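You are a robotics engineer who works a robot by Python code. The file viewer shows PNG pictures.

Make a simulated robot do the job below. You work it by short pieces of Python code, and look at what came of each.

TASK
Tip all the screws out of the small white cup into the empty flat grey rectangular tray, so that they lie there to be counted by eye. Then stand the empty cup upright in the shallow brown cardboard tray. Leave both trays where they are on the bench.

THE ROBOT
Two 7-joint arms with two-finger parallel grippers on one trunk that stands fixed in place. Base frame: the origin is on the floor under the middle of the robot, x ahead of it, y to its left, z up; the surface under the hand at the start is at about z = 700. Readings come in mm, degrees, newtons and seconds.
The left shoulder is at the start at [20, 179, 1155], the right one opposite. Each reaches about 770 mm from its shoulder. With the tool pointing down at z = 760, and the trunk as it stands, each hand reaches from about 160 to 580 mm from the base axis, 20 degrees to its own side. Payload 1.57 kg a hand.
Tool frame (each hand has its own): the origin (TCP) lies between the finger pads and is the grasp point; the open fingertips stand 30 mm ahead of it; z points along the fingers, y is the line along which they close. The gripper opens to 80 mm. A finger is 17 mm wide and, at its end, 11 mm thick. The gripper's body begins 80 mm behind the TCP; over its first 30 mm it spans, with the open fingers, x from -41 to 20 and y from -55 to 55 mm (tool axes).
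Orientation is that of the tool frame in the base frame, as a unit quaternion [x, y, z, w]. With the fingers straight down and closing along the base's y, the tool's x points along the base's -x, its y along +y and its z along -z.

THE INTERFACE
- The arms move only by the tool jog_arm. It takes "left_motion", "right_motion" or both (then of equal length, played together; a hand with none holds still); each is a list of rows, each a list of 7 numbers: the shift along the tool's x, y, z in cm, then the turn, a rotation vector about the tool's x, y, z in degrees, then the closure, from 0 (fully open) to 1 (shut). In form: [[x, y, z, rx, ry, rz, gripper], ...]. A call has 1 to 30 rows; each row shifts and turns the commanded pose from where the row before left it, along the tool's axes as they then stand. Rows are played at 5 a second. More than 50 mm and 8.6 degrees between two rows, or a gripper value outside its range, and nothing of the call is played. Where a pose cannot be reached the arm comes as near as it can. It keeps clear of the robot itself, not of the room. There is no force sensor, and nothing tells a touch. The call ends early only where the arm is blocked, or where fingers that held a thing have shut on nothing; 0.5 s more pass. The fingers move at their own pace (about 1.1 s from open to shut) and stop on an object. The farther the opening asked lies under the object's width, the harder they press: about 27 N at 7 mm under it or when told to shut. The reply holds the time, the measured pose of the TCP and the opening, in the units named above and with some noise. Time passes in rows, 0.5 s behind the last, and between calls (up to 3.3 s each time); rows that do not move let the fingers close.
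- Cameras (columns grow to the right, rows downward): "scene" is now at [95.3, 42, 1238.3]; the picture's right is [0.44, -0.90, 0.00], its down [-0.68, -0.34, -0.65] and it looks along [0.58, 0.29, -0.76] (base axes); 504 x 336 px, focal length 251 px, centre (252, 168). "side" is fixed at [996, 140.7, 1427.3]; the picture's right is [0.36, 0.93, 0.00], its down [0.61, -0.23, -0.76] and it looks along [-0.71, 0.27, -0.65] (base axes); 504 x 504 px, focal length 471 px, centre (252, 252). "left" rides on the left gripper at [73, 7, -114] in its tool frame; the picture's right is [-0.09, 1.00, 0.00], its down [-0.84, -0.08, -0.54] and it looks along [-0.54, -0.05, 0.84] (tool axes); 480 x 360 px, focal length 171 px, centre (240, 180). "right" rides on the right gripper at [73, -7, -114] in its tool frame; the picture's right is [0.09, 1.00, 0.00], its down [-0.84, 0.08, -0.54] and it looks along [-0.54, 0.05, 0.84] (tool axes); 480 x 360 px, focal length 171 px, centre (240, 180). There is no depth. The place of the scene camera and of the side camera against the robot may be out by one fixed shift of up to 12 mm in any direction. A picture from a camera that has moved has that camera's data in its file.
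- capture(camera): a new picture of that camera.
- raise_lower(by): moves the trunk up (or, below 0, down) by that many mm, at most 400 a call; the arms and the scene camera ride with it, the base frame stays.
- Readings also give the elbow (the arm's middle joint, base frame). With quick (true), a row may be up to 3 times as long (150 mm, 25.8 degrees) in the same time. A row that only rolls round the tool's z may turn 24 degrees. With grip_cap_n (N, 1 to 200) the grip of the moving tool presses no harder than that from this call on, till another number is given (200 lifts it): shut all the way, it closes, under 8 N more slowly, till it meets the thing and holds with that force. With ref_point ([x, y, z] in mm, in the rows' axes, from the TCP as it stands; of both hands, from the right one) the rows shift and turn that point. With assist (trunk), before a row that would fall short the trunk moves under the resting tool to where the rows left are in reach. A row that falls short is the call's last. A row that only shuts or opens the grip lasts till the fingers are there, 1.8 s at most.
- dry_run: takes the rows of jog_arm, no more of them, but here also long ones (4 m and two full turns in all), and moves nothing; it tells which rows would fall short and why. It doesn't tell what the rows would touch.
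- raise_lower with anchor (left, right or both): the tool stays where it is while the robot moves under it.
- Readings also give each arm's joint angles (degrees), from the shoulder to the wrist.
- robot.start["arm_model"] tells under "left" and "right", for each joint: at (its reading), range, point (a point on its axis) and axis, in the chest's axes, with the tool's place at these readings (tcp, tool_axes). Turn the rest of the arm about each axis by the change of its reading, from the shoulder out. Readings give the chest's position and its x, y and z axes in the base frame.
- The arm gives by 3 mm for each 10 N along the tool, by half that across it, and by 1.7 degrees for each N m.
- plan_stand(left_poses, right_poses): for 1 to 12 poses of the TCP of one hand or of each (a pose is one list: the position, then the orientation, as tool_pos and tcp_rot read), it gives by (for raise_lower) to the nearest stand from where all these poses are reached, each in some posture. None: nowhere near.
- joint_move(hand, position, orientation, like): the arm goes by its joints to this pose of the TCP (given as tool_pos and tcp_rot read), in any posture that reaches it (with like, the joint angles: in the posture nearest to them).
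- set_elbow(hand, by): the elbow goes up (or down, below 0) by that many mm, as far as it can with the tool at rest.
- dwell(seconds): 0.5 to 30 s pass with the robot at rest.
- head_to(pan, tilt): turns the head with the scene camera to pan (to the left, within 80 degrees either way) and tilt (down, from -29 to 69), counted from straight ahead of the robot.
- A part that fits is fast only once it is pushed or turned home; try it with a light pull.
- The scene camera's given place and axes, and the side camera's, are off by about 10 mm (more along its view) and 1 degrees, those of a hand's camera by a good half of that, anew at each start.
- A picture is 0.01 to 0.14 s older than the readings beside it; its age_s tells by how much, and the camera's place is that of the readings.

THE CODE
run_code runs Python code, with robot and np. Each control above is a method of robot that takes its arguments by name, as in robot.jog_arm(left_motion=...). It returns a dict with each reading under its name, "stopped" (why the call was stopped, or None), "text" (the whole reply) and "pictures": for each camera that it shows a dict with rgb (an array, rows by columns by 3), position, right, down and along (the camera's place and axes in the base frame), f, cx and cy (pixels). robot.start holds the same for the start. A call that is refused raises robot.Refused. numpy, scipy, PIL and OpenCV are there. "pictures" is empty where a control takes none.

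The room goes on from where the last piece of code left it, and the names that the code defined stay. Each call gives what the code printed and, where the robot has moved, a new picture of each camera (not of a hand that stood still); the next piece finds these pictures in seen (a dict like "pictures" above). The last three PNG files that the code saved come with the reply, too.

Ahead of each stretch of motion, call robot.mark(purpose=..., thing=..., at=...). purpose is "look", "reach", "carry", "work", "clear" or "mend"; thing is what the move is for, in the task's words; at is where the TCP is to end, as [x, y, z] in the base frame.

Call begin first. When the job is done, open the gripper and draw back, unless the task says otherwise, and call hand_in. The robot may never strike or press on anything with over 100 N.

Request:
begin()

```text
The code runs in /workdir/runs/start0.
clock: 0.0
left_tool_pos: [373.3, 395.2, 1031.4]
left_tcp_rot: [0.001, 1.0, 0.0, 0.0]
left_gripper_width: 80.2
left_joint angles: [-27.4, 116.2, 23.6, 94.4, 112.7, -82.4, 14.3]
left_elbow: [105.8, 433.3, 1265.8]
right_tool_pos: [395.0, 64.0, 1070.1]
right_tcp_rot: [0.0, 1.0, 0.001, 0.001]
right_gripper_width: 80.0
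right_joint angles: [112.8, 6.6, -95.9, 80.3, -67.3, 90.7, -107.2]
right_elbow: [290.2, -186.2, 1265.1]
trunk travel left (down, up): [-208.0, 362.0]
chest position: [-0.2, 0.7, 1155.2]
chest axes: [[1.0, 0.0, 0.0], [0.0, 1.0, 0.0], [0.0, 0.0, 1.0]]
head pan, tilt: [26.2, 49.4]
at 0 s; pictures: scene, right, left, side
```

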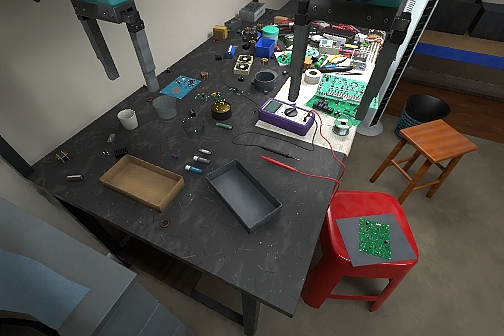

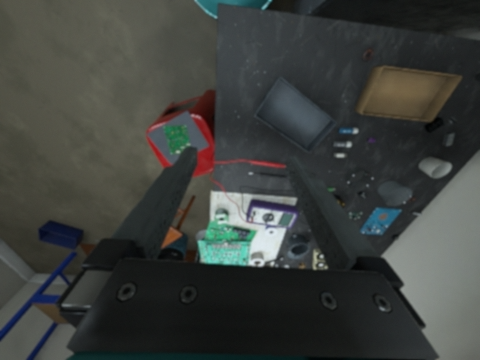

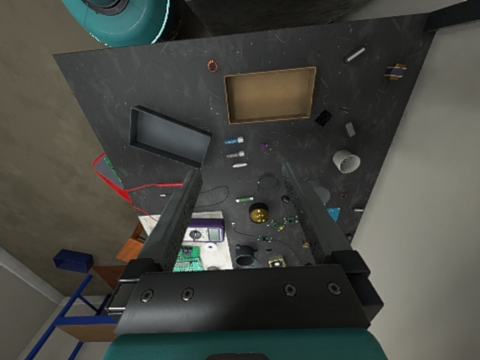

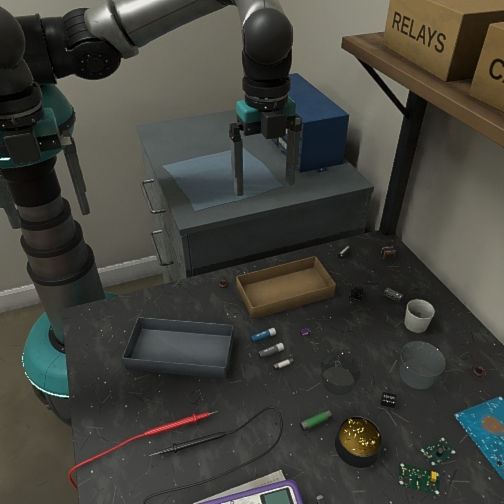

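```python
from PIL import Image
import cv2
print(robot.start.keys())
P0=robot.start['pictures']
for k,p in P0.items():
    print(k,{a:(np.round(b,3) if a!='rgb' else b.shape) for a,b in p.items()})
print(robot.start['arm_model'])
def crop(p,box,s,name):
    im=Image.fromarray(np.asarray(p['rgb']).astype(np.uint8)).crop(box)
    im=im.resize((im.width*s,im.height*s),Image.BICUBIC); im.save(name)
crop(P0['side'],(310,230,490,420),6,'a.png')
crop(P0['scene'],(40,70,300,250),4,'b.png')
crop(P0['left'],(200,40,420,240),5,'c.png')
```

```text
dict_keys(['stopped', 'text', 'clock', 'left_tool_pos', 'left_tcp_rot', 'left_gripper_width', 'left_joint angles', 'left_elbow', 'right_tool_pos', 'right_tcp_rot', 'right_gripper_width', 'right_joint angles', 'right_elbow', 'trunk travel left (down, up)', 'chest position', 'chest axes', 'head pan, tilt', 'pictures', 'arm_model'])
scene {'position': array([  95.3,   42. , 1238.3]), 'right': array([ 0.442, -0.897,  0.   ]), 'down': array([-0.682, -0.335, -0.65 ]), 'along': array([ 0.583,  0.287, -0.76 ]), 'f': np.float64(251.4), 'cx': np.float64(252.0), 'cy': np.float64(168.0), 'age_s': np.float64(0.032), 'rgb': (336, 504, 3)}
right {'position': array([ 324.1,   56.6, 1185. ]), 'right': array([-0.09 ,  0.996,  0.002]), 'down': array([0.836, 0.075, 0.543]), 'along': array([ 0.541,  0.05 , -0.839]), 'f': np.float64(170.8), 'cx': np.float64(240.0), 'cy': np.float64(180.0), 'age_s': np.float64(0.033), 'rgb': (360, 480, 3)}
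left {'position': array([ 299.6,  400.5, 1145.3]), 'right': array([0.092, 0.996, 0.001]), 'down': array([ 0.836, -0.077,  0.543]), 'along': array([ 0.541, -0.049, -0.84 ]), 'f': np.float64(170.8), 'cx': np.float64(240.0), 'cy': np.float64(180.0), 'age_s': np.float64(0.025), 'rgb': (360, 480, 3)}
side {'position': array([ 996. ,  140.7, 1427.3]), 'right': array([0.356, 0.935, 0.   ]), 'down': array([ 0.609, -0.232, -0.758]), 'along': array([-0.709,  0.27 , -0.652]), 'f': np.float64(470.8), 'cx': np.float64(252.0), 'cy': np.float64(252.0), 'age_s': np.float64(0.073), 'rgb': (504, 504, 3)}
{'left': {'at': [-27.37, 116.16, 23.57, 94.39, 112.71, -82.39, 14.28], 'range': [[-66.0, 170.0], [-23.0, 147.0], [-147.0, 147.0], [2.0, 144.0], [-164.0, 164.0], [-115.0, 115.0], [-172.0, 172.0]], 'point': [[20.0, 113.2, 0.0], [20.0, 179.2, 0.0], [37.7, 257.6, 34.2], [106.7, 435.6, 111.1], [197.2, 439.5, 110.6], [372.8, 394.8, 86.4], [372.8, 394.8, 31.4]], 'axis': [[0.0, -1.0, 0.0], [0.8881, 0.0, -0.4597], [-0.2027, -0.8975, -0.3916], [-0.0231, 0.4042, -0.9144], [-0.9606, 0.2444, 0.1323], [-0.2466, -0.9691, 0.0], [-0.0001, 0.0, 1.0]], 'slides': [False, False, False, False, False, False, False], 'tcp': [372.8, 394.8, -123.6], 'tool_axes': [[-1.0, 0.0, -0.0001], [0.0, 1.0, 0.0], [0.0001, 0.0, -1.0]]}, 'right': {'at': [112.75, 6.59, -95.9, 80.33, -67.26, 90.72, -107.16], 'range': [[-66.0, 170.0], [-23.0, 147.0], [-147.0, 147.0], [2.0, 144.0], [-164.0, 164.0], [-115.0, 115.0], [-172.0, 172.0]], 'point': [[20.0, -113.2, 0.0], [20.0, -179.2, 0.0], [100.0, -189.2, 33.6], [290.9, -184.7, 110.4], [341.3, -110.4, 122.7], [395.6, 64.1, 125.3], [395.6, 64.2, 70.3]], 'axis': [[0.0, -1.0, 0.0], [0.3867, 0.0, -0.9222], [0.9161, -0.1148, 0.3842], [-0.3738, 0.1022, 0.9219], [0.2969, 0.9548, 0.0146], [-0.9549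, 0.297, -0.0008], [0.0014, 0.0017, -1.0]], 'slides': [False, False, False, False, False, False, False], 'tcp': [395.9, 64.4, -84.7], 'tool_axes': [[-1.0, 0.0021, -0.0014], [0.0021, 1.0, 0.0017], [0.0014, 0.0017, -1.0]]}}
at 0 s; pictures: a.png, b.png, c.png
```

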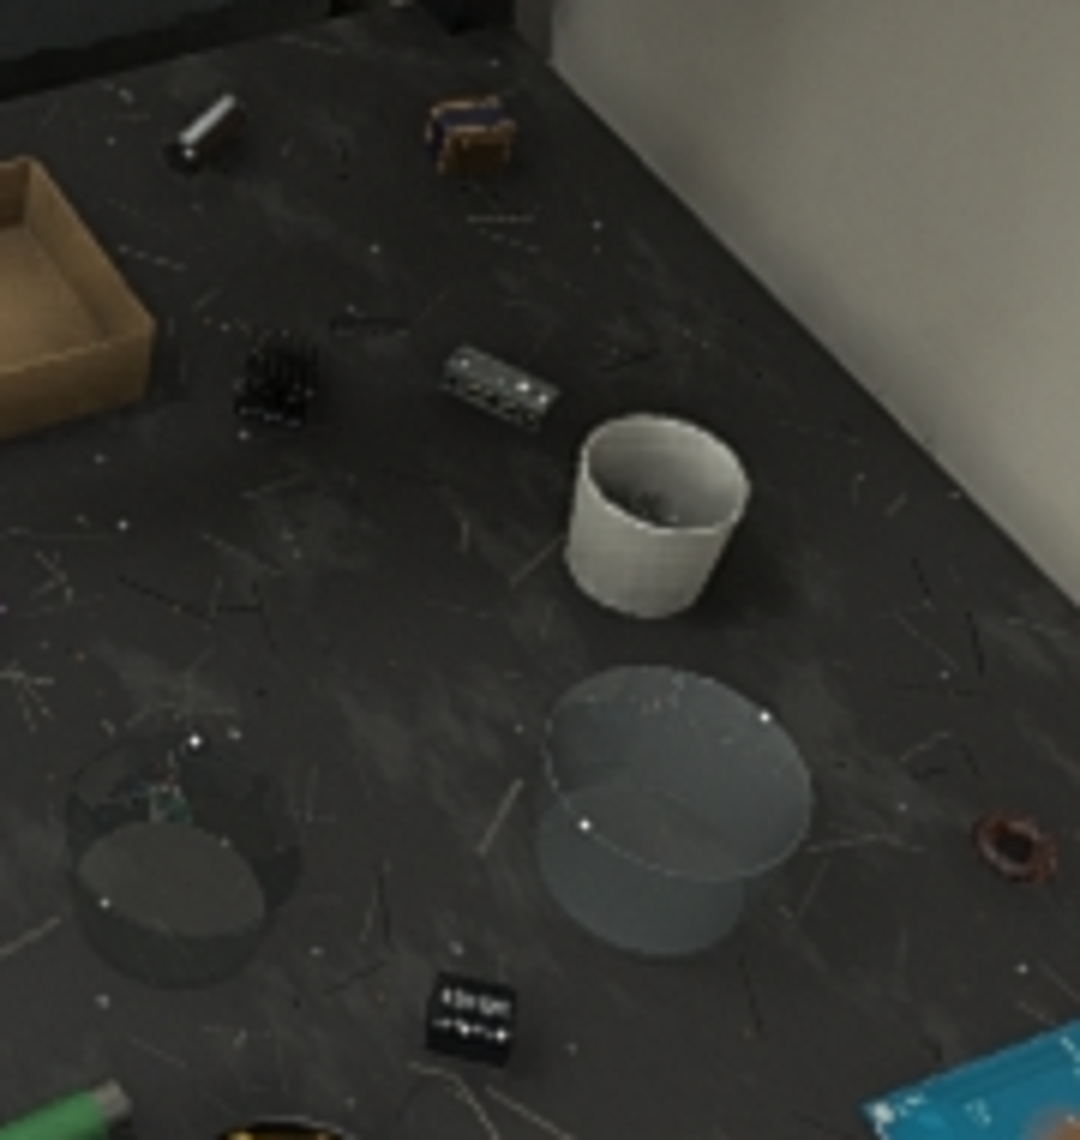

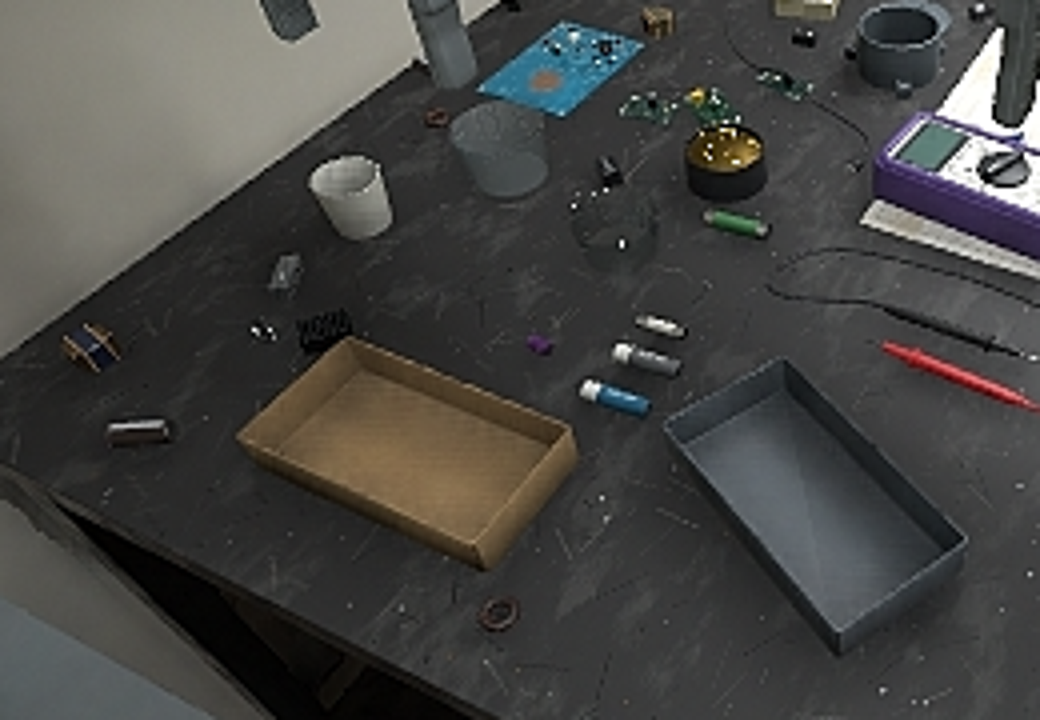

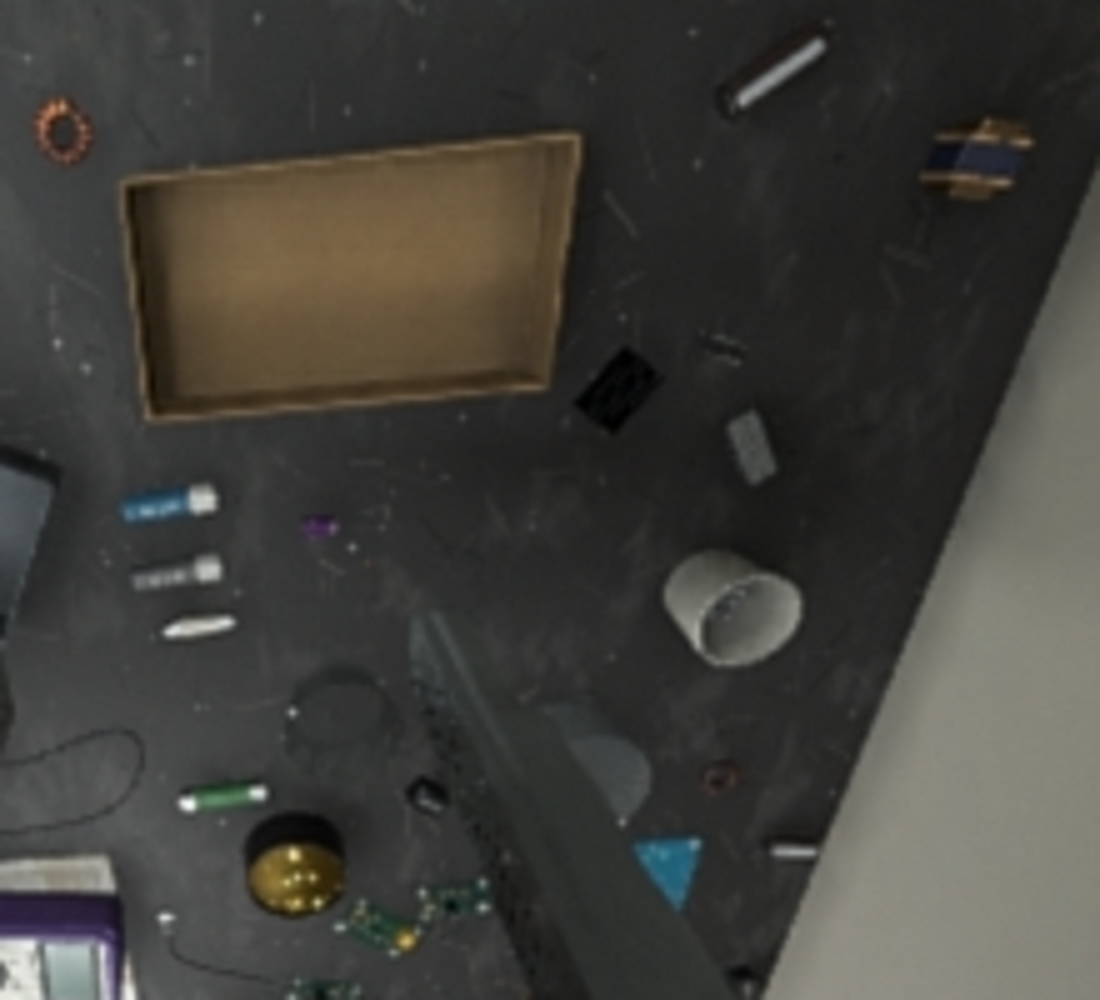

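```python
def cap(cam,n=6):
    ims=[];ps=[]
    for i in range(n):
        r=robot.capture(camera=cam); p=r['pictures'][cam]; ims.append(np.asarray(p['rgb']).astype(float)); ps.append(p)
    q=dict(p); q['rgb']=np.mean(ims,0)
    for k in ['position','right','down','along']:
        q[k]=np.mean([np.asarray(p[k]) for p in ps],0)
    return q
A={c:cap(c) for c in ['scene','side','left','right']}
for k,p in A.items():
    print(k,{a:(np.round(b,3) if a!='rgb' else b.shape) for a,b in p.items()})
from PIL import ImageDraw
def cropg(p,box,s,name,step=10,gam=0.7,pts=None,lines=None):
    a=(np.clip(np.asarray(p['rgb'])/255.,0,1)**gam*255).astype(np.uint8)
    im=Image.fromarray(a).crop(box)
    im=im.resize((im.width*s,im.height*s),Image.BICUBIC)
    d=ImageDraw.Draw(im)
    for x in range((box[0]+step-1)//step*step,box[2],step):
        X=(x-box[0])*s; d.line([X,0,X,8],fill=(255,255,0)); d.text((X+2,8),str(x),fill=(255,255,0))
    for y in range((box[1]+step-1)//step*step,box[3],step):
        Y=(y-box[1])*s; d.line([0,Y,8,Y],fill=(255,255,0)); d.text((10,Y-4),str(y),fill=(255,255,0))
    if pts is not None:
        for u,v in pts:
            X=(u-box[0])*s;Y=(v-box[1])*s; d.ellipse([X-1.5,Y-1.5,X+1.5,Y+1.5],fill=(255,0,0))
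    if lines is not None:
        for L in lines:
            d.line([((u-box[0])*s,(v-box[1])*s) for u,v in L],fill=(0,255,0))
    im.save(name)
cropg(A['side'],(110,240,350,400),5,'a.png')
cropg(A['right'],(240,40,480,220),5,'b.png')
cropg(A['left'],(110,40,330,190),5,'c.png')
print(robot.capture(camera='scene')['text'])
```

```text
scene {'position': array([  95.3,   42. , 1238.3]), 'right': array([ 0.442, -0.897,  0.   ]), 'down': array([-0.682, -0.335, -0.65 ]), 'along': array([ 0.583,  0.287, -0.76 ]), 'f': np.float64(251.4), 'cx': np.float64(252.0), 'cy': np.float64(168.0), 'age_s': np.float64(0.032), 'rgb': (336, 504, 3)}
side {'position': array([ 996. ,  140.7, 1427.3]), 'right': array([0.356, 0.935, 0.   ]), 'down': array([ 0.609, -0.232, -0.758]), 'along': array([-0.709,  0.27 , -0.652]), 'f': np.float64(470.8), 'cx': np.float64(252.0), 'cy': np.float64(252.0), 'age_s': np.float64(0.073), 'rgb': (504, 504, 3)}
left {'position': array([ 299.6,  400.5, 1145.3]), 'right': array([0.092, 0.996, 0.001]), 'down': array([ 0.836, -0.077,  0.543]), 'along': array([ 0.541, -0.049, -0.84 ]), 'f': np.float64(170.8), 'cx': np.float64(240.0), 'cy': np.float64(180.0), 'age_s': np.float64(0.025), 'rgb': (360, 480, 3)}
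right {'position': array([ 324.1,   56.6, 1185. ]), 'right': array([-0.09 ,  0.996,  0.001]), 'down': array([0.836, 0.075, 0.543]), 'along': array([ 0.541,  0.05 , -0.839]), 'f': np.float64(170.8), 'cx': np.float64(240.0), 'cy': np.float64(180.0), 'age_s': np.float64(0.033), 'rgb': (360, 480, 3)}
taken
at 0 s; pictures: a.png, b.png, c.png
```

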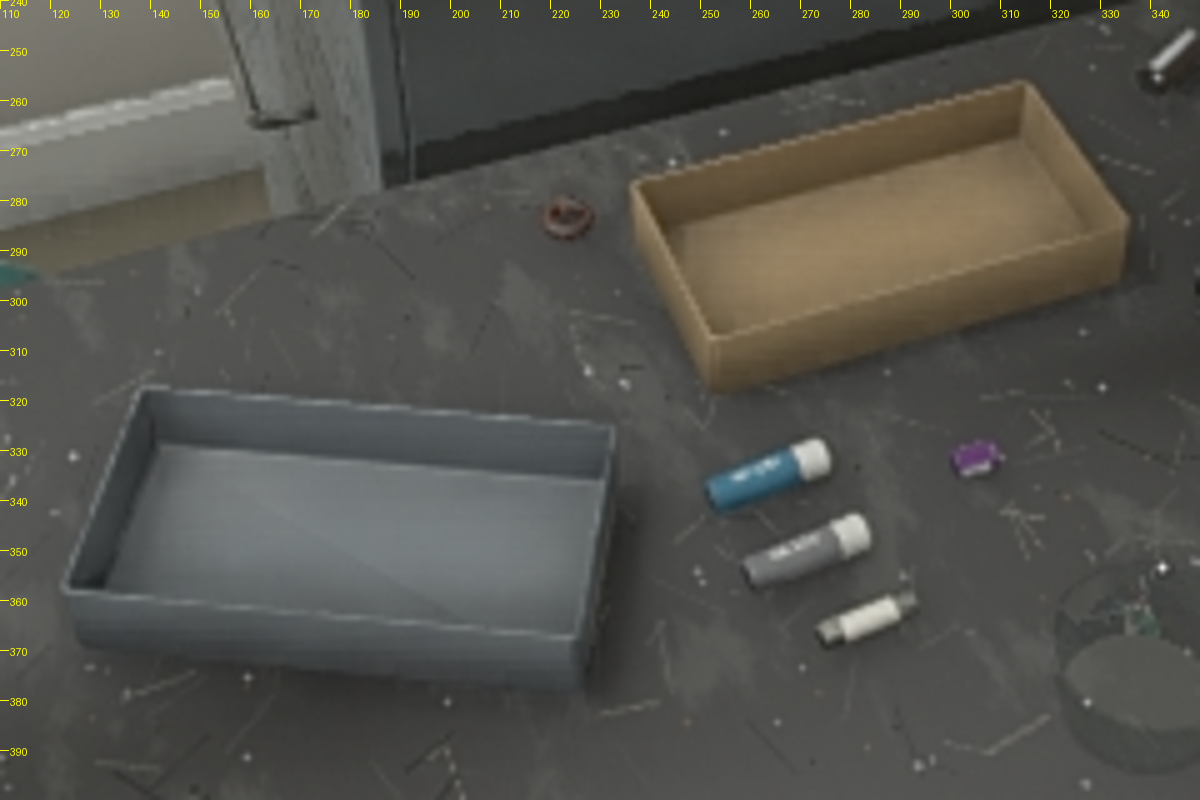

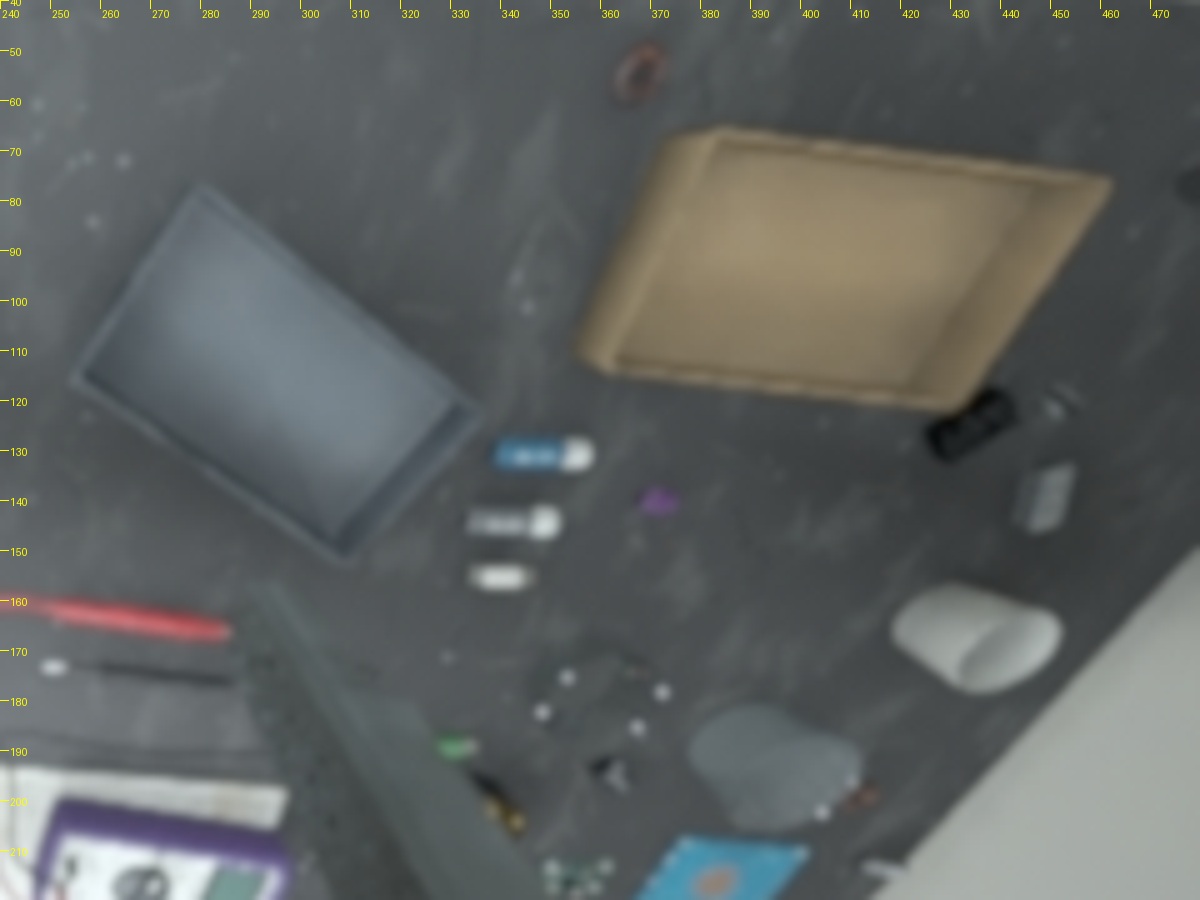

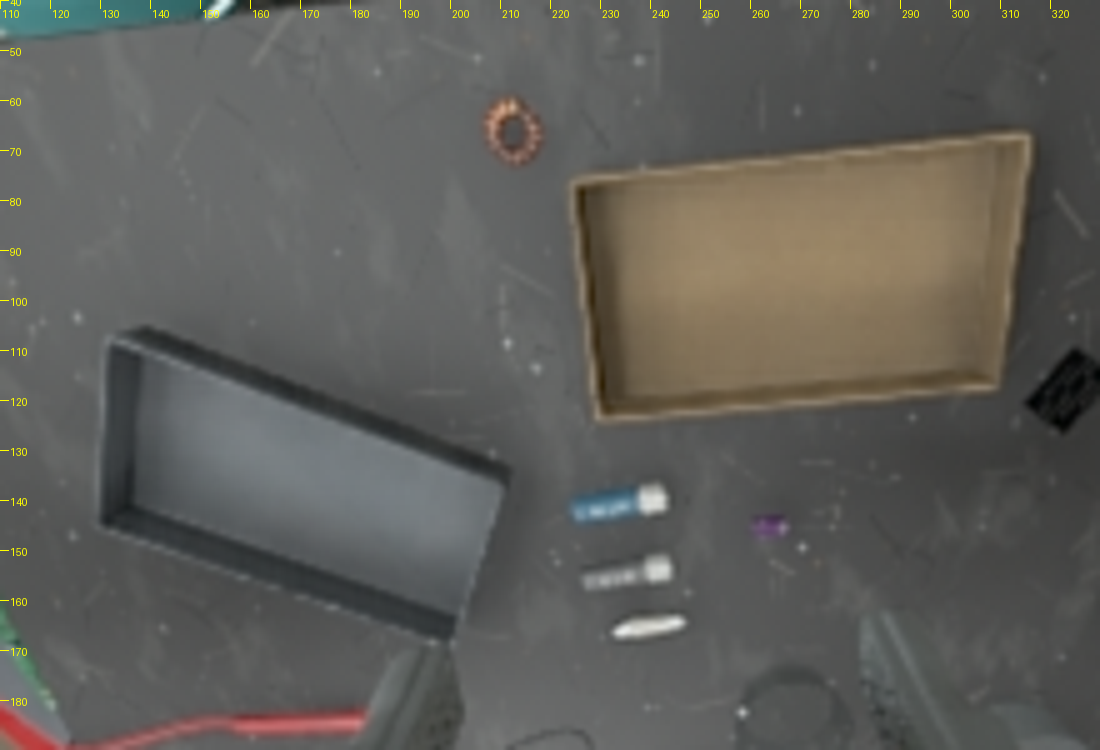

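```python
cropg(A['scene'],(50,85,290,240),5,'a.png')
cropg(A['side'],(375,280,455,400),10,'b.png')
cropg(A['left'],(305,100,385,200),10,'c.png')
```

```text
at 0 s; pictures: a.png, b.png, c.png
```

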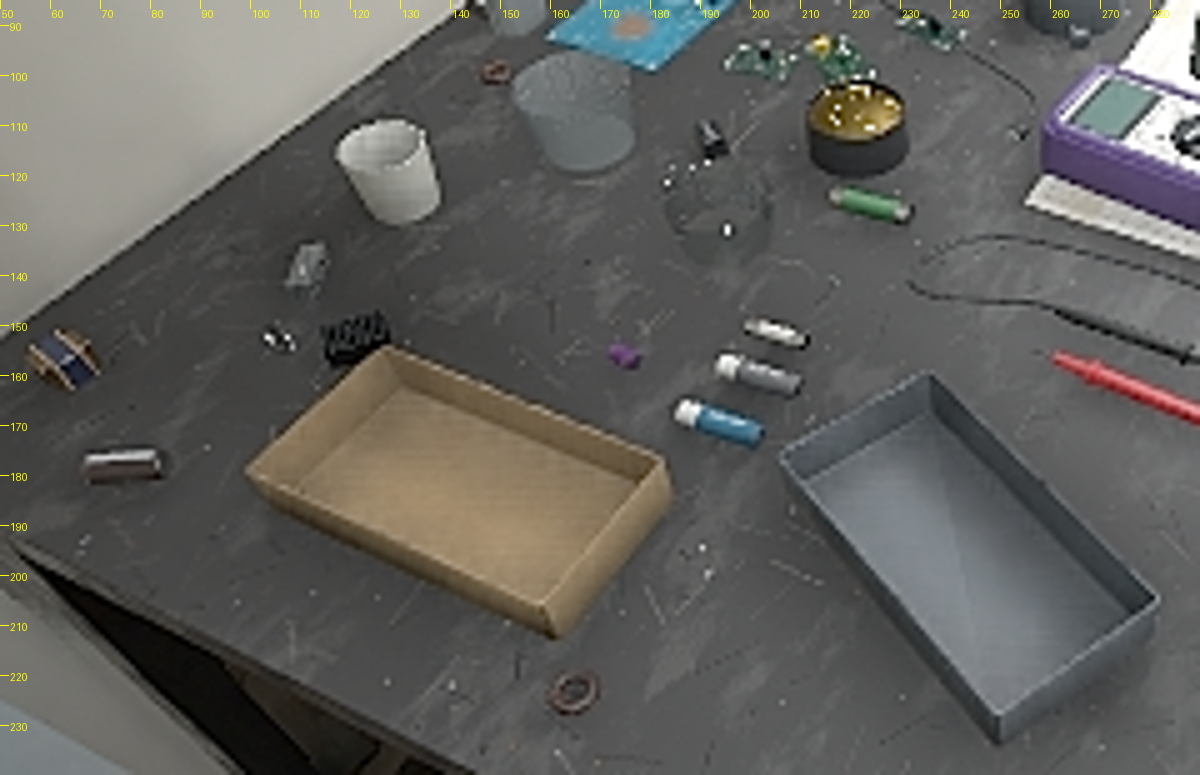

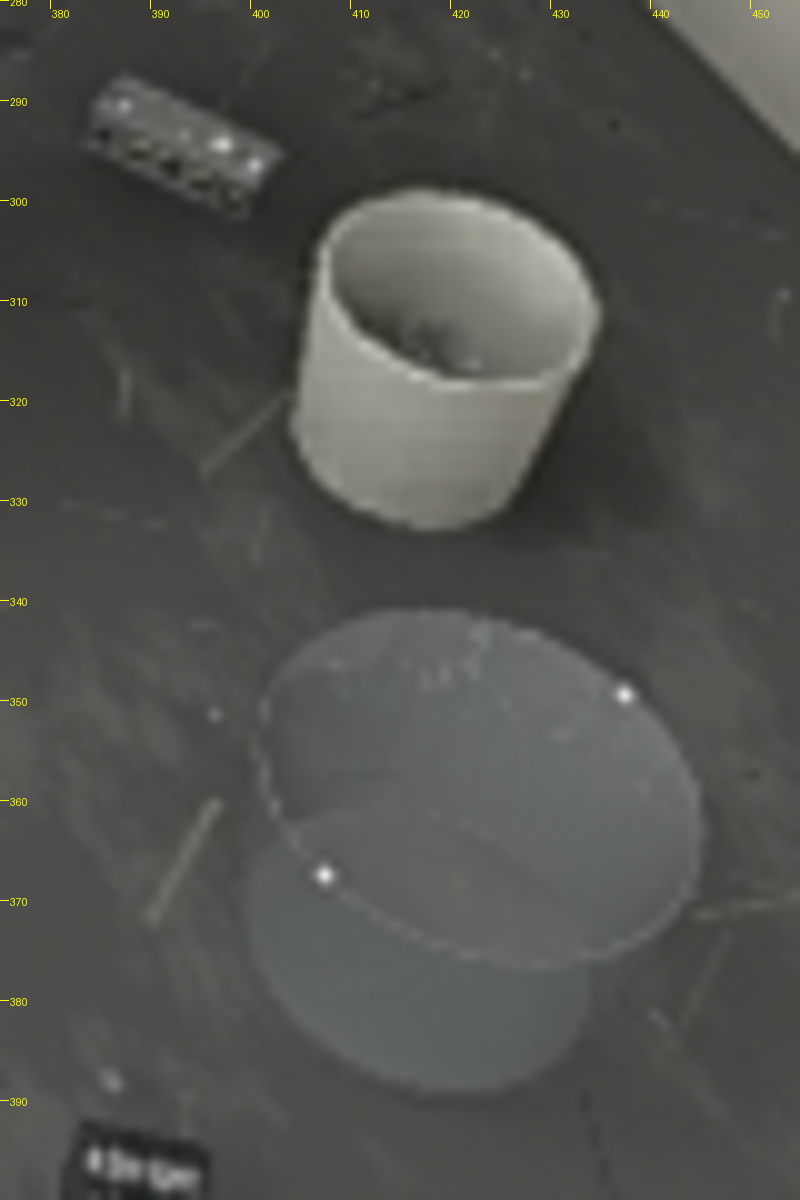

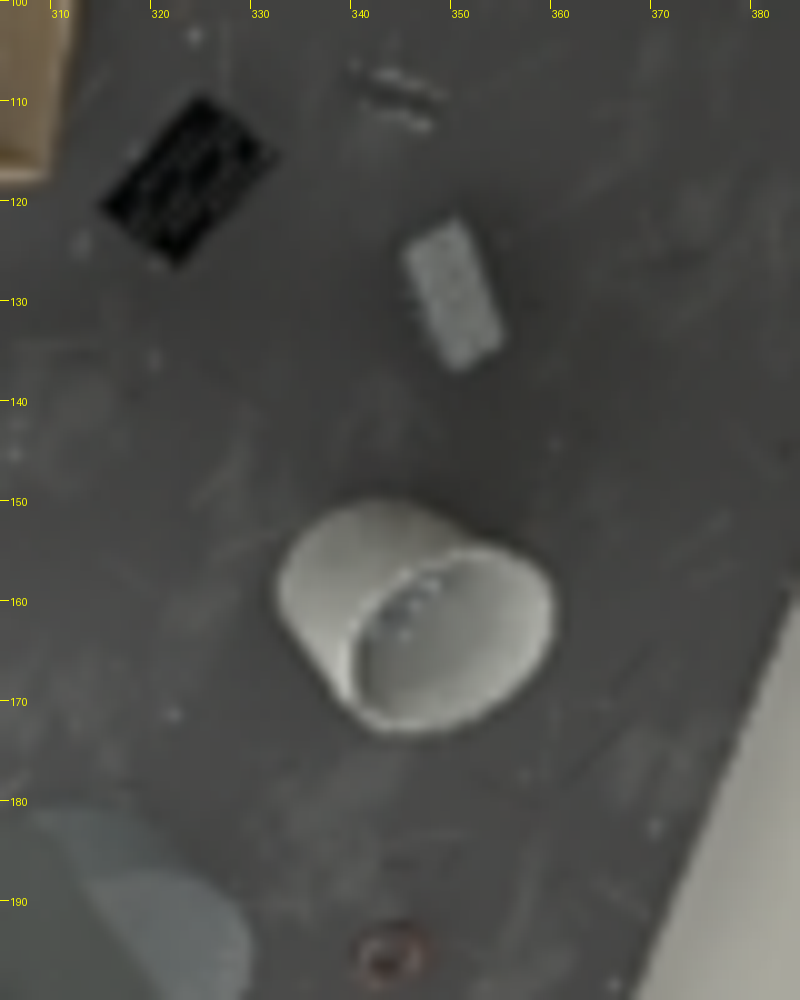

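```python
from scipy.spatial.transform import Rotation as Rot
def proj(p,X):
    X=np.atleast_2d(X)-np.asarray(p['position'])
    z=X@np.asarray(p['along'])
    return np.stack([p['cx']+p['f']*(X@np.asarray(p['right']))/z,p['cy']+p['f']*(X@np.asarray(p['down']))/z],1)
def ray(p,u,v):
    d=np.asarray(p['along'])+np.asarray(p['right'])*(u-p['cx'])/p['f']+np.asarray(p['down'])*(v-p['cy'])/p['f']
    return d/np.linalg.norm(d)
def onz(p,u,v,z):
    d=ray(p,u,v); o=np.asarray(p['position']); return o+d*(z-o[2])/d[2]
def tips(pos,q,w=80):
    R=Rot.from_quat(q); L=[]
    for s in (-1,1):
        L.append(np.asarray(pos)+R.apply([[8.5,s*w/2,30],[8.5,s*(w/2+11),30],[-8.5,s*(w/2+11),30],[-8.5,s*w/2,30],[8.5,s*w/2,30]]))
    return L
S=robot.start
TL=tips(S['left_tool_pos'],S['left_tcp_rot'])+tips(S['right_tool_pos'],S['right_tcp_rot'])
cropg(A['side'],(200,70,330,210),8,'a.png',lines=[proj(A['side'],t) for t in TL])
cropg(A['scene'],(60,0,420,140),4,'b.png',lines=[proj(A['scene'],t) for t in TL])
cropg(A['left'],(110,140,380,300),5,'c.png',lines=[proj(A['left'],t) for t in TL[:2]])
```

```text
at 0 s; pictures: a.png, b.png, c.png
```

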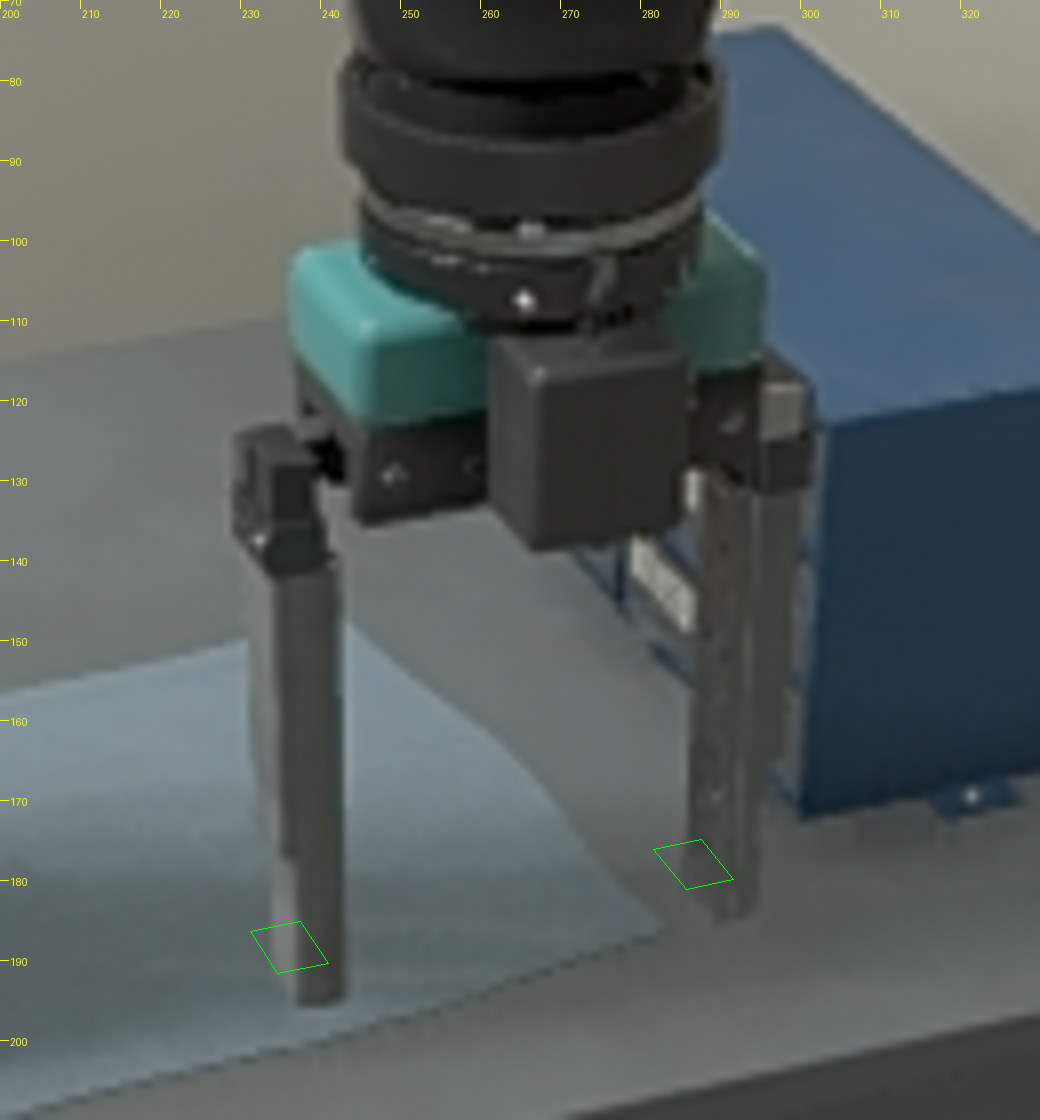

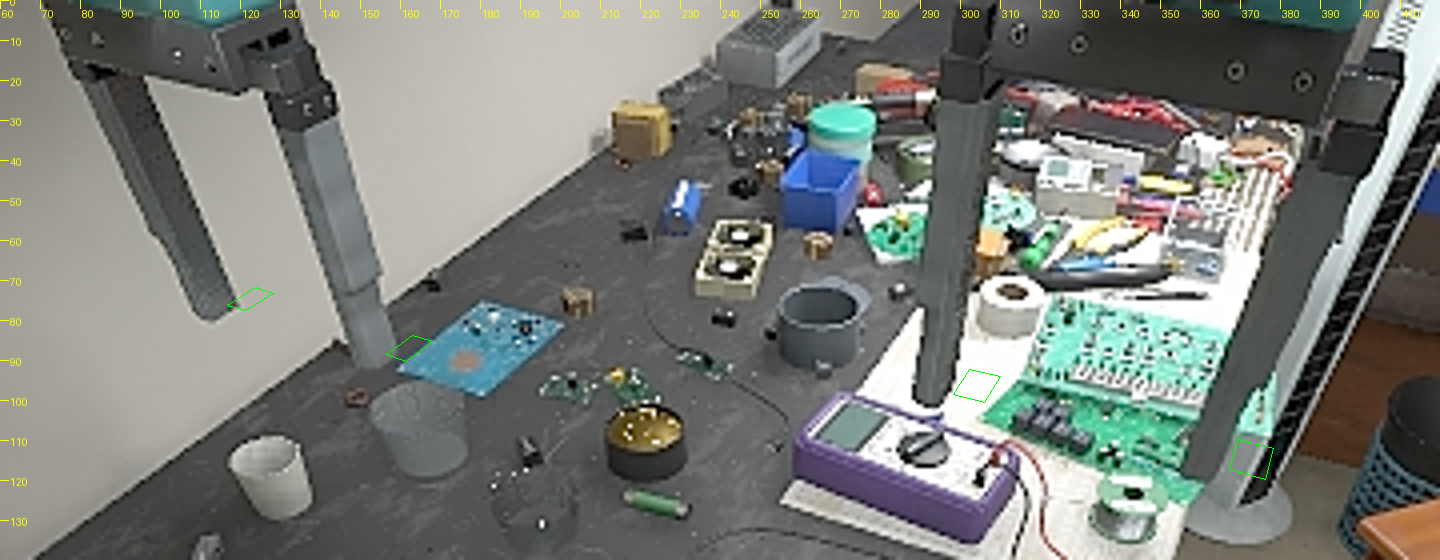

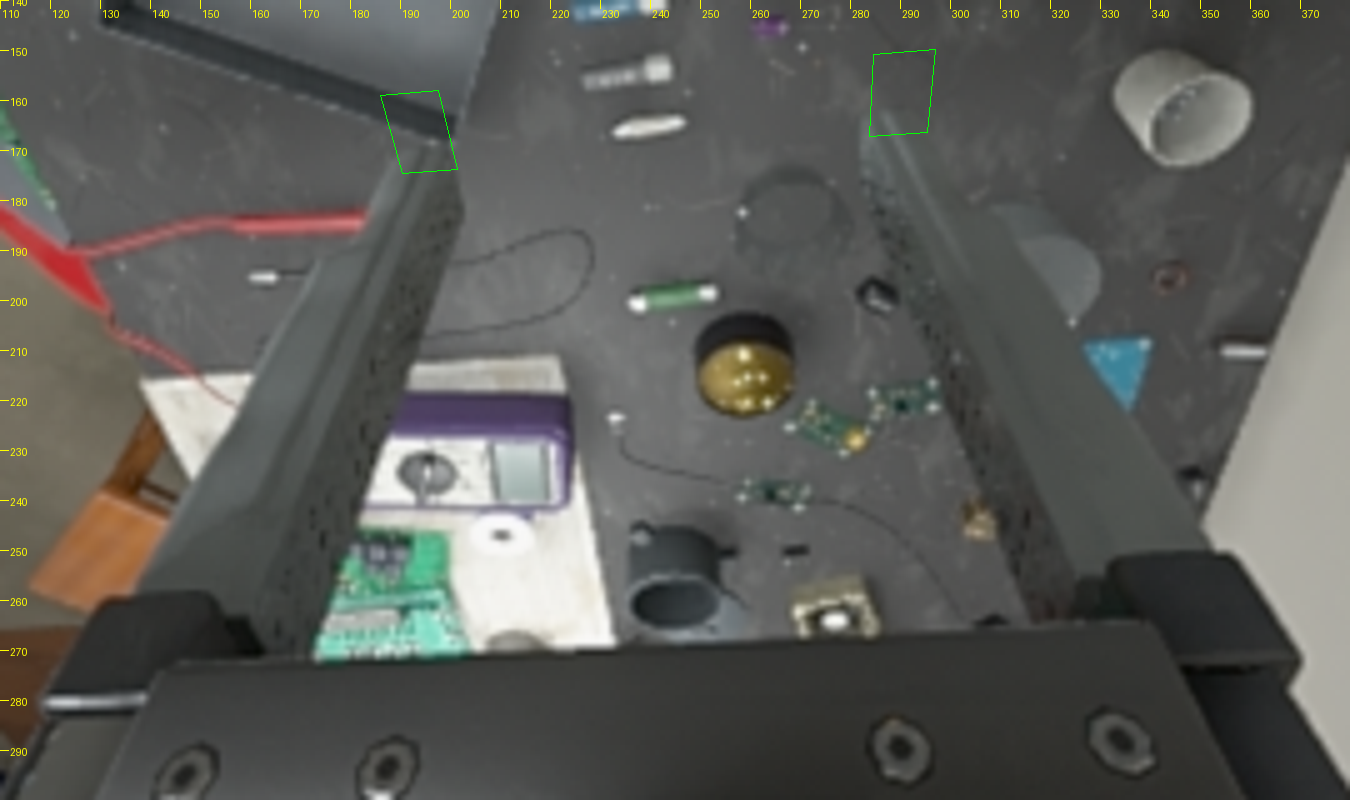

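```python
from scipy.optimize import least_squares
def conv(d,x0,y0,s): return {k:(x0+u/s,y0+v/s) for k,(u,v) in d.items()}
obs={}
obs['side']=conv(dict(B1=(632,184),B2=(1028,83),B3=(1130,220),B4=(714,340),G1=(144,387),G2=(616,427),G3=(580,640),G4=(63,590),ring=(568,217),pur=(976,458),bc=(813,458),gc=(851,534),fuse=(868,618),s1=(588,371),s2=(625,384),s3=(73,456)),110,240,5)
obs['right']=conv(dict(B1=(722,128),B2=(1113,180),B3=(958,410),B4=(602,372),G1=(202,184),G2=(482,412),G3=(345,563),G4=(70,380),ring=(641,73),pur=(659,502),bc=(578,455),gc=(544,523),fuse=(501,577),s1=(517,277),s2=(528,306),s3=(123,160),cup=(1008,652),ring2=(860,797)),240,40,5)
obs['left']=conv(dict(B1=(571,180),B2=(1031,133),B3=(998,388),B4=(597,421),G1=(108,340),G2=(509,483),G3=(452,645),G4=(100,524),ring=(513,131),pur=(769,526),bc=(652,499),gc=(657,569),fuse=(649,627),s1=(508,343),s2=(537,368),s3=(77,318)),110,40,5)
obs['scene']=conv(dict(B1=(547,607),B2=(246,470),B3=(388,346),B4=(664,459),G1=(999,716),G2=(780,453),G3=(928,372),G4=(1159,598),ring=(574,692),pur=(624,355),bc=(688,413),gc=(729,367),fuse=(777,333),s1=(708,573),s2=(702,548),cup=(381,145),ring2=(497,72),green=(871,204),brass=(856,110)),50,85,5)
obs['side'].update(cup=(421,308.8),ring2=(310+1015/6,230+847/6),green=(316.5,420),brass=(360,437))
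obs['left'].update(cup=(349.9,163.8),ring2=(344,195.6),green=(110+673/5,140+297/5),brass=(110+745/5,140+376/5))
def tipc(pos,q,s,w=80): return np.asarray(pos)+Rot.from_quat(q).apply([0,s*(w/2+4.5),30])
known=[('side',tipc(S['left_tool_pos'],S['left_tcp_rot'],-1),(200+311/8,70+982/8)),
('side',tipc(S['left_tool_pos'],S['left_tcp_rot'],1),(200+722/8,70+898/8)),
('scene',tipc(S['left_tool_pos'],S['left_tcp_rot'],1),(60+215/4,310/4)),
('scene',tipc(S['left_tool_pos'],S['left_tcp_rot'],-1),(60+374/4,358/4)),
('scene',tipc(S['right_tool_pos'],S['right_tcp_rot'],1),(60+933/4,392/4)),
('scene',tipc(S['right_tool_pos'],S['right_tcp_rot'],-1),(60+1205/4,465/4))]
def adj(p,x):
    q=dict(p); R=Rot.from_rotvec(np.radians(x[3:6]))
    q['position']=np.asarray(p['position'])+x[:3]
    for k in ['right','down','along']: q[k]=R.apply(np.array(p[k]))
    return q
cams=['scene','side','left','right']
names=sorted({k for c in cams for k in obs[c]})
X0=np.array([onz(A['side'],*obs['side'][n],710) for n in names])
def res(x):
    C={c:adj(A[c],x[6*i:6*i+6]) for i,c in enumerate(cams)}
    X=dict(zip(names,x[24:].reshape(-1,3)))
    r=[]
    for i,c in enumerate(cams):
        sp,sr=(8,0.8) if i<2 else (4,0.4)
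        r+=list(x[6*i:6*i+3]/sp)+list(x[6*i+3:6*i+6]/sr)
        for n,uv in obs[c].items(): r+=list((proj(C[c],X[n])[0]-uv)/0.5)
    for c,P,uv in known: r+=list((proj(C[c],P)[0]-uv)/1.0)
    for g in (['B1','B2','B3','B4'],['G1','G2','G3','G4'],['s1','s2','s3']):
        z=np.array([X[n][2] for n in g]); r+=list((z-z.mean())/0.7)
    return np.array(r)
sol=least_squares(res,np.r_[np.zeros(24),X0.ravel()])
print(sol.cost,len(sol.fun)); print(sol.x[:24].reshape(4,6).round(2))
XF=dict(zip(names,sol.x[24:].reshape(-1,3)))
for n in names: print(n,XF[n].round(1))
C={c:adj(A[c],sol.x[6*i:6*i+6]) for i,c in enumerate(cams)}
camx={c:sol.x[6*i:6*i+6] for i,c in enumerate(cams)}
for c in cams: print(c,{n:tuple((proj(C[c],XF[n])[0]-uv).round(1).tolist()) for n,uv in obs[c].items()})
for c,P,uv in known: print(c,(proj(C[c],P)[0]-uv).round(1))
```

```text
44.37564825822079 201
[[  0.68  -4.53   3.42  -0.28  -0.36  -1.38]
 [ -5.86  -2.08   0.08   0.04   0.26   0.08]
 [-11.02   1.08   3.51  -0.13   0.54   0.06]
 [  3.04   1.37  -7.39   0.08  -0.17   0.27]]
B1 [292.8 366.7 735.3]
B2 [294.1 553.9 735. ]
B3 [392.5 552.6 735.9]
B4 [391.8 365.9 735.3]
G1 [334.1 149.5 733.5]
G2 [418.6 316.1 733.1]
G3 [505.7 271.8 733. ]
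G4 [420.9 105.1 733.3]
bc [440.1 389.4 709.3]
brass [700.6 428.2 729. ]
cup [519.2 669.5 746. ]
fuse [516.4 379.7 707.1]
gc [479.9 388.4 709.2]
green [641.1 384.3 710. ]
pur [462.  450.  707.5]
ring [273.3 342.4 704.6]
ring2 [657.6 706.2 706.5]
s1 [358.4 324.  700.4]
s2 [370.8 335.9 700.4]
s3 [328.3 117.6 700.3]
scene {'B1': (-1.2, -0.2), 'B2': (0.1, 0.2), 'B3': (-0.5, -0.2), 'B4': (0.3, -0.2), 'G1': (-0.2, -0.4), 'G2': (-0.7, 0.5), 'G3': (0.3, -0.2), 'G4': (0.3, 0.2), 'ring': (-0.0, -0.0), 'pur': (0.2, -0.0), 'bc': (0.4, -0.2), 'gc': (0.4, -0.3), 'fuse': (0.2, -0.2), 's1': (0.3, 0.1), 's2': (0.3, -0.1), 'cup': (-0.2, 0.4), 'ring2': (0.0, -0.0), 'green': (0.3, -0.2), 'brass': (-0.0, 0.4)}
side {'B1': (0.1, -0.5), 'B2': (-0.1, -0.2), 'B3': (0.1, 1.0), 'B4': (-0.2, 0.4), 'G1': (-0.2, 0.3), 'G2': (0.1, 0.2), 'G3': (-0.3, -0.2), 'G4': (0.2, 0.4), 'ring': (-0.1, 0.0), 'pur': (0.0, -0.1), 'bc': (-0.1, -0.3), 'gc': (-0.1, -0.2), 'fuse': (-0.0, -0.1), 's1': (0.3, -0.1), 's2': (0.3, -0.0), 's3': (0.1, -0.1), 'cup': (-0.0, 0.1), 'ring2': (0.1, -0.1), 'green': (-0.0, -0.0), 'brass': (-0.1, 0.0)}
left {'B1': (-0.3, -0.1), 'B2': (-0.2, 0.2), 'B3': (-0.3, -0.1), 'B4': (0.0, 0.3), 'G1': (0.1, -0.8), 'G2': (-0.9, 0.4), 'G3': (0.4, 0.0), 'G4': (-0.4, 0.4), 'ring': (0.1, 0.1), 'pur': (0.2, 0.0), 'bc': (0.6, -0.2), 'gc': (0.5, -0.3), 'fuse': (0.2, -0.3), 's1': (0.0, -0.1), 's2': (-0.2, -0.2), 's3': (-0.1, -0.1), 'cup': (-0.2, 0.3), 'ring2': (0.0, -0.0), 'green': (0.2, -0.2), 'brass': (0.4, 0.5)}
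right {'B1': (-1.0, 0.4), 'B2': (0.4, 0.3), 'B3': (0.1, -0.5), 'B4': (0.6, -0.5), 'G1': (-0.3, 0.3), 'G2': (0.4, 0.3), 'G3': (0.2, 0.0), 'G4': (0.8, -0.5), 'ring': (0.0, -0.1), 'pur': (-0.2, -0.1), 'bc': (-0.4, -0.1), 'gc': (-0.3, -0.1), 'fuse': (-0.2, 0.1), 's1': (-0.1, -0.0), 's2': (0.1, -0.0), 's3': (-0.1, 0.1), 'cup': (0.2, 0.1), 'ring2': (-0.2, -0.0)}
side [ 1.  -0.7]
side [-0.7 -0.4]
scene [-0.   0.6]
scene [-0.4  0.3]
scene [1.6 0.7]
scene [-1.  -0.4]
at 0 s; pictures: none, as the robot has not moved
```

```python
def circ(c,r,z,n=60):
    t=np.linspace(0,2*np.pi,n); return np.stack([c[0]+r*np.cos(t),c[1]+r*np.sin(t),np.full(n,z)],1)
def fitc(p,pts,z):
    P=np.array([onz(p,u,v,z) for u,v in pts])[:,:2]
    s=least_squares(lambda x:np.linalg.norm(P-x[:2],axis=1)-x[2],np.r_[P.mean(0),20]); return s.x.round(1),np.abs(s.fun).max().round(1)
f=lambda L:[(375+u/10,280+v/10) for u,v in L]
for z in (744,746,748,750): print('rim',z,fitc(C['side'],f([(420,188),(320,255),(600,310),(490,392),(540,222),(365,355),(570,372),(350,208)]),z))
print('base',fitc(C['side'],f([(292,425),(310,475),(360,515),(430,531),(490,517),(515,495)]),700.4))
for z in (750,755,760): print('beaker rim',z,fitc(C['side'],f([(258,740),(420,608),(625,693),(705,830),(530,966),(325,875)]),z))
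print('beaker base',fitc(C['side'],f([(247,910),(300,1020),(460,1094),(560,1055),(590,980)]),700.4))
print('glass',onz(C['side'],338,380,700.4))
print('wall',[onz(C['scene'],50+u/5,85+v/5,700.4).round() for u,v in [(0,340),(455,3)]],[onz(C['side'],u,v,700.4).round() for u,v in [(402,241),(490,330)]])
print('term',onz(C['side'],393,293,712),'heatsink',onz(C['left'],323.5,118,715))
for z in (1050,1100,1150): print('shelf',z,[onz(C['side'],u,v,z).round() for u,v in [(342,40),(503,125),(385,33)]])
print('post',onz(C['side'],391,234,700))
cup=np.array([519.2,669.5])
cropg(A['side'],(375,280,455,400),10,'a.png',lines=[proj(C['side'],circ(cup,26,746)),proj(C['side'],circ(cup,23,700.4))])
cropg(A['side'],(250,0,504,340),4,'b.png',step=20)
cropg(A['left'],(320,0,480,200),6,'c.png',lines=[proj(C['left'],circ(cup,26,746)),proj(C['left'],circ(cup,23,700.4))])
```

```text
rim 744 (array([517.6, 670.7,  27.1]), np.float64(1.3))
rim 746 (array([519. , 669.2,  27. ]), np.float64(1.3))
rim 748 (array([520.4, 667.6,  27. ]), np.float64(1.3))
rim 750 (array([521.8, 666. ,  26.9]), np.float64(1.3))
base (array([519.6, 668.7,  22.3]), np.float64(0.3))
beaker rim 750 (array([620.9, 598.3,  37.7]), np.float64(0.8))
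beaker rim 755 (array([623.6, 594.9,  37.4]), np.float64(0.8))
beaker rim 760 (array([626.4, 591.5,  37.2]), np.float64(0.8))
beaker base (array([620.9, 599. ,  30.1]), np.float64(0.6))
glass [579.83123992 459.38800691 700.4       ]
wall [array([319., 798., 700.]), array([724., 805., 700.])] [array([283., 799., 700.]), array([584., 799., 700.])]
term [436.31260868 668.27859341 712.        ] heatsink [402.05264295 594.90939023 715.        ]
shelf 1050 [array([-143.,  820., 1050.]), array([ 405.,  845., 1050.]), array([-156.,  960., 1050.])]
shelf 1100 [array([   7.,  730., 1100.]), array([ 483.,  751., 1100.]), array([  -4.,  851., 1100.])]
shelf 1150 [array([ 157.,  640., 1150.]), array([ 560.,  658., 1150.]), array([ 147.,  742., 1150.])]
post [249.32358607 789.36535004 700.        ]
at 0 s; pictures: a.png, b.png, c.png
```

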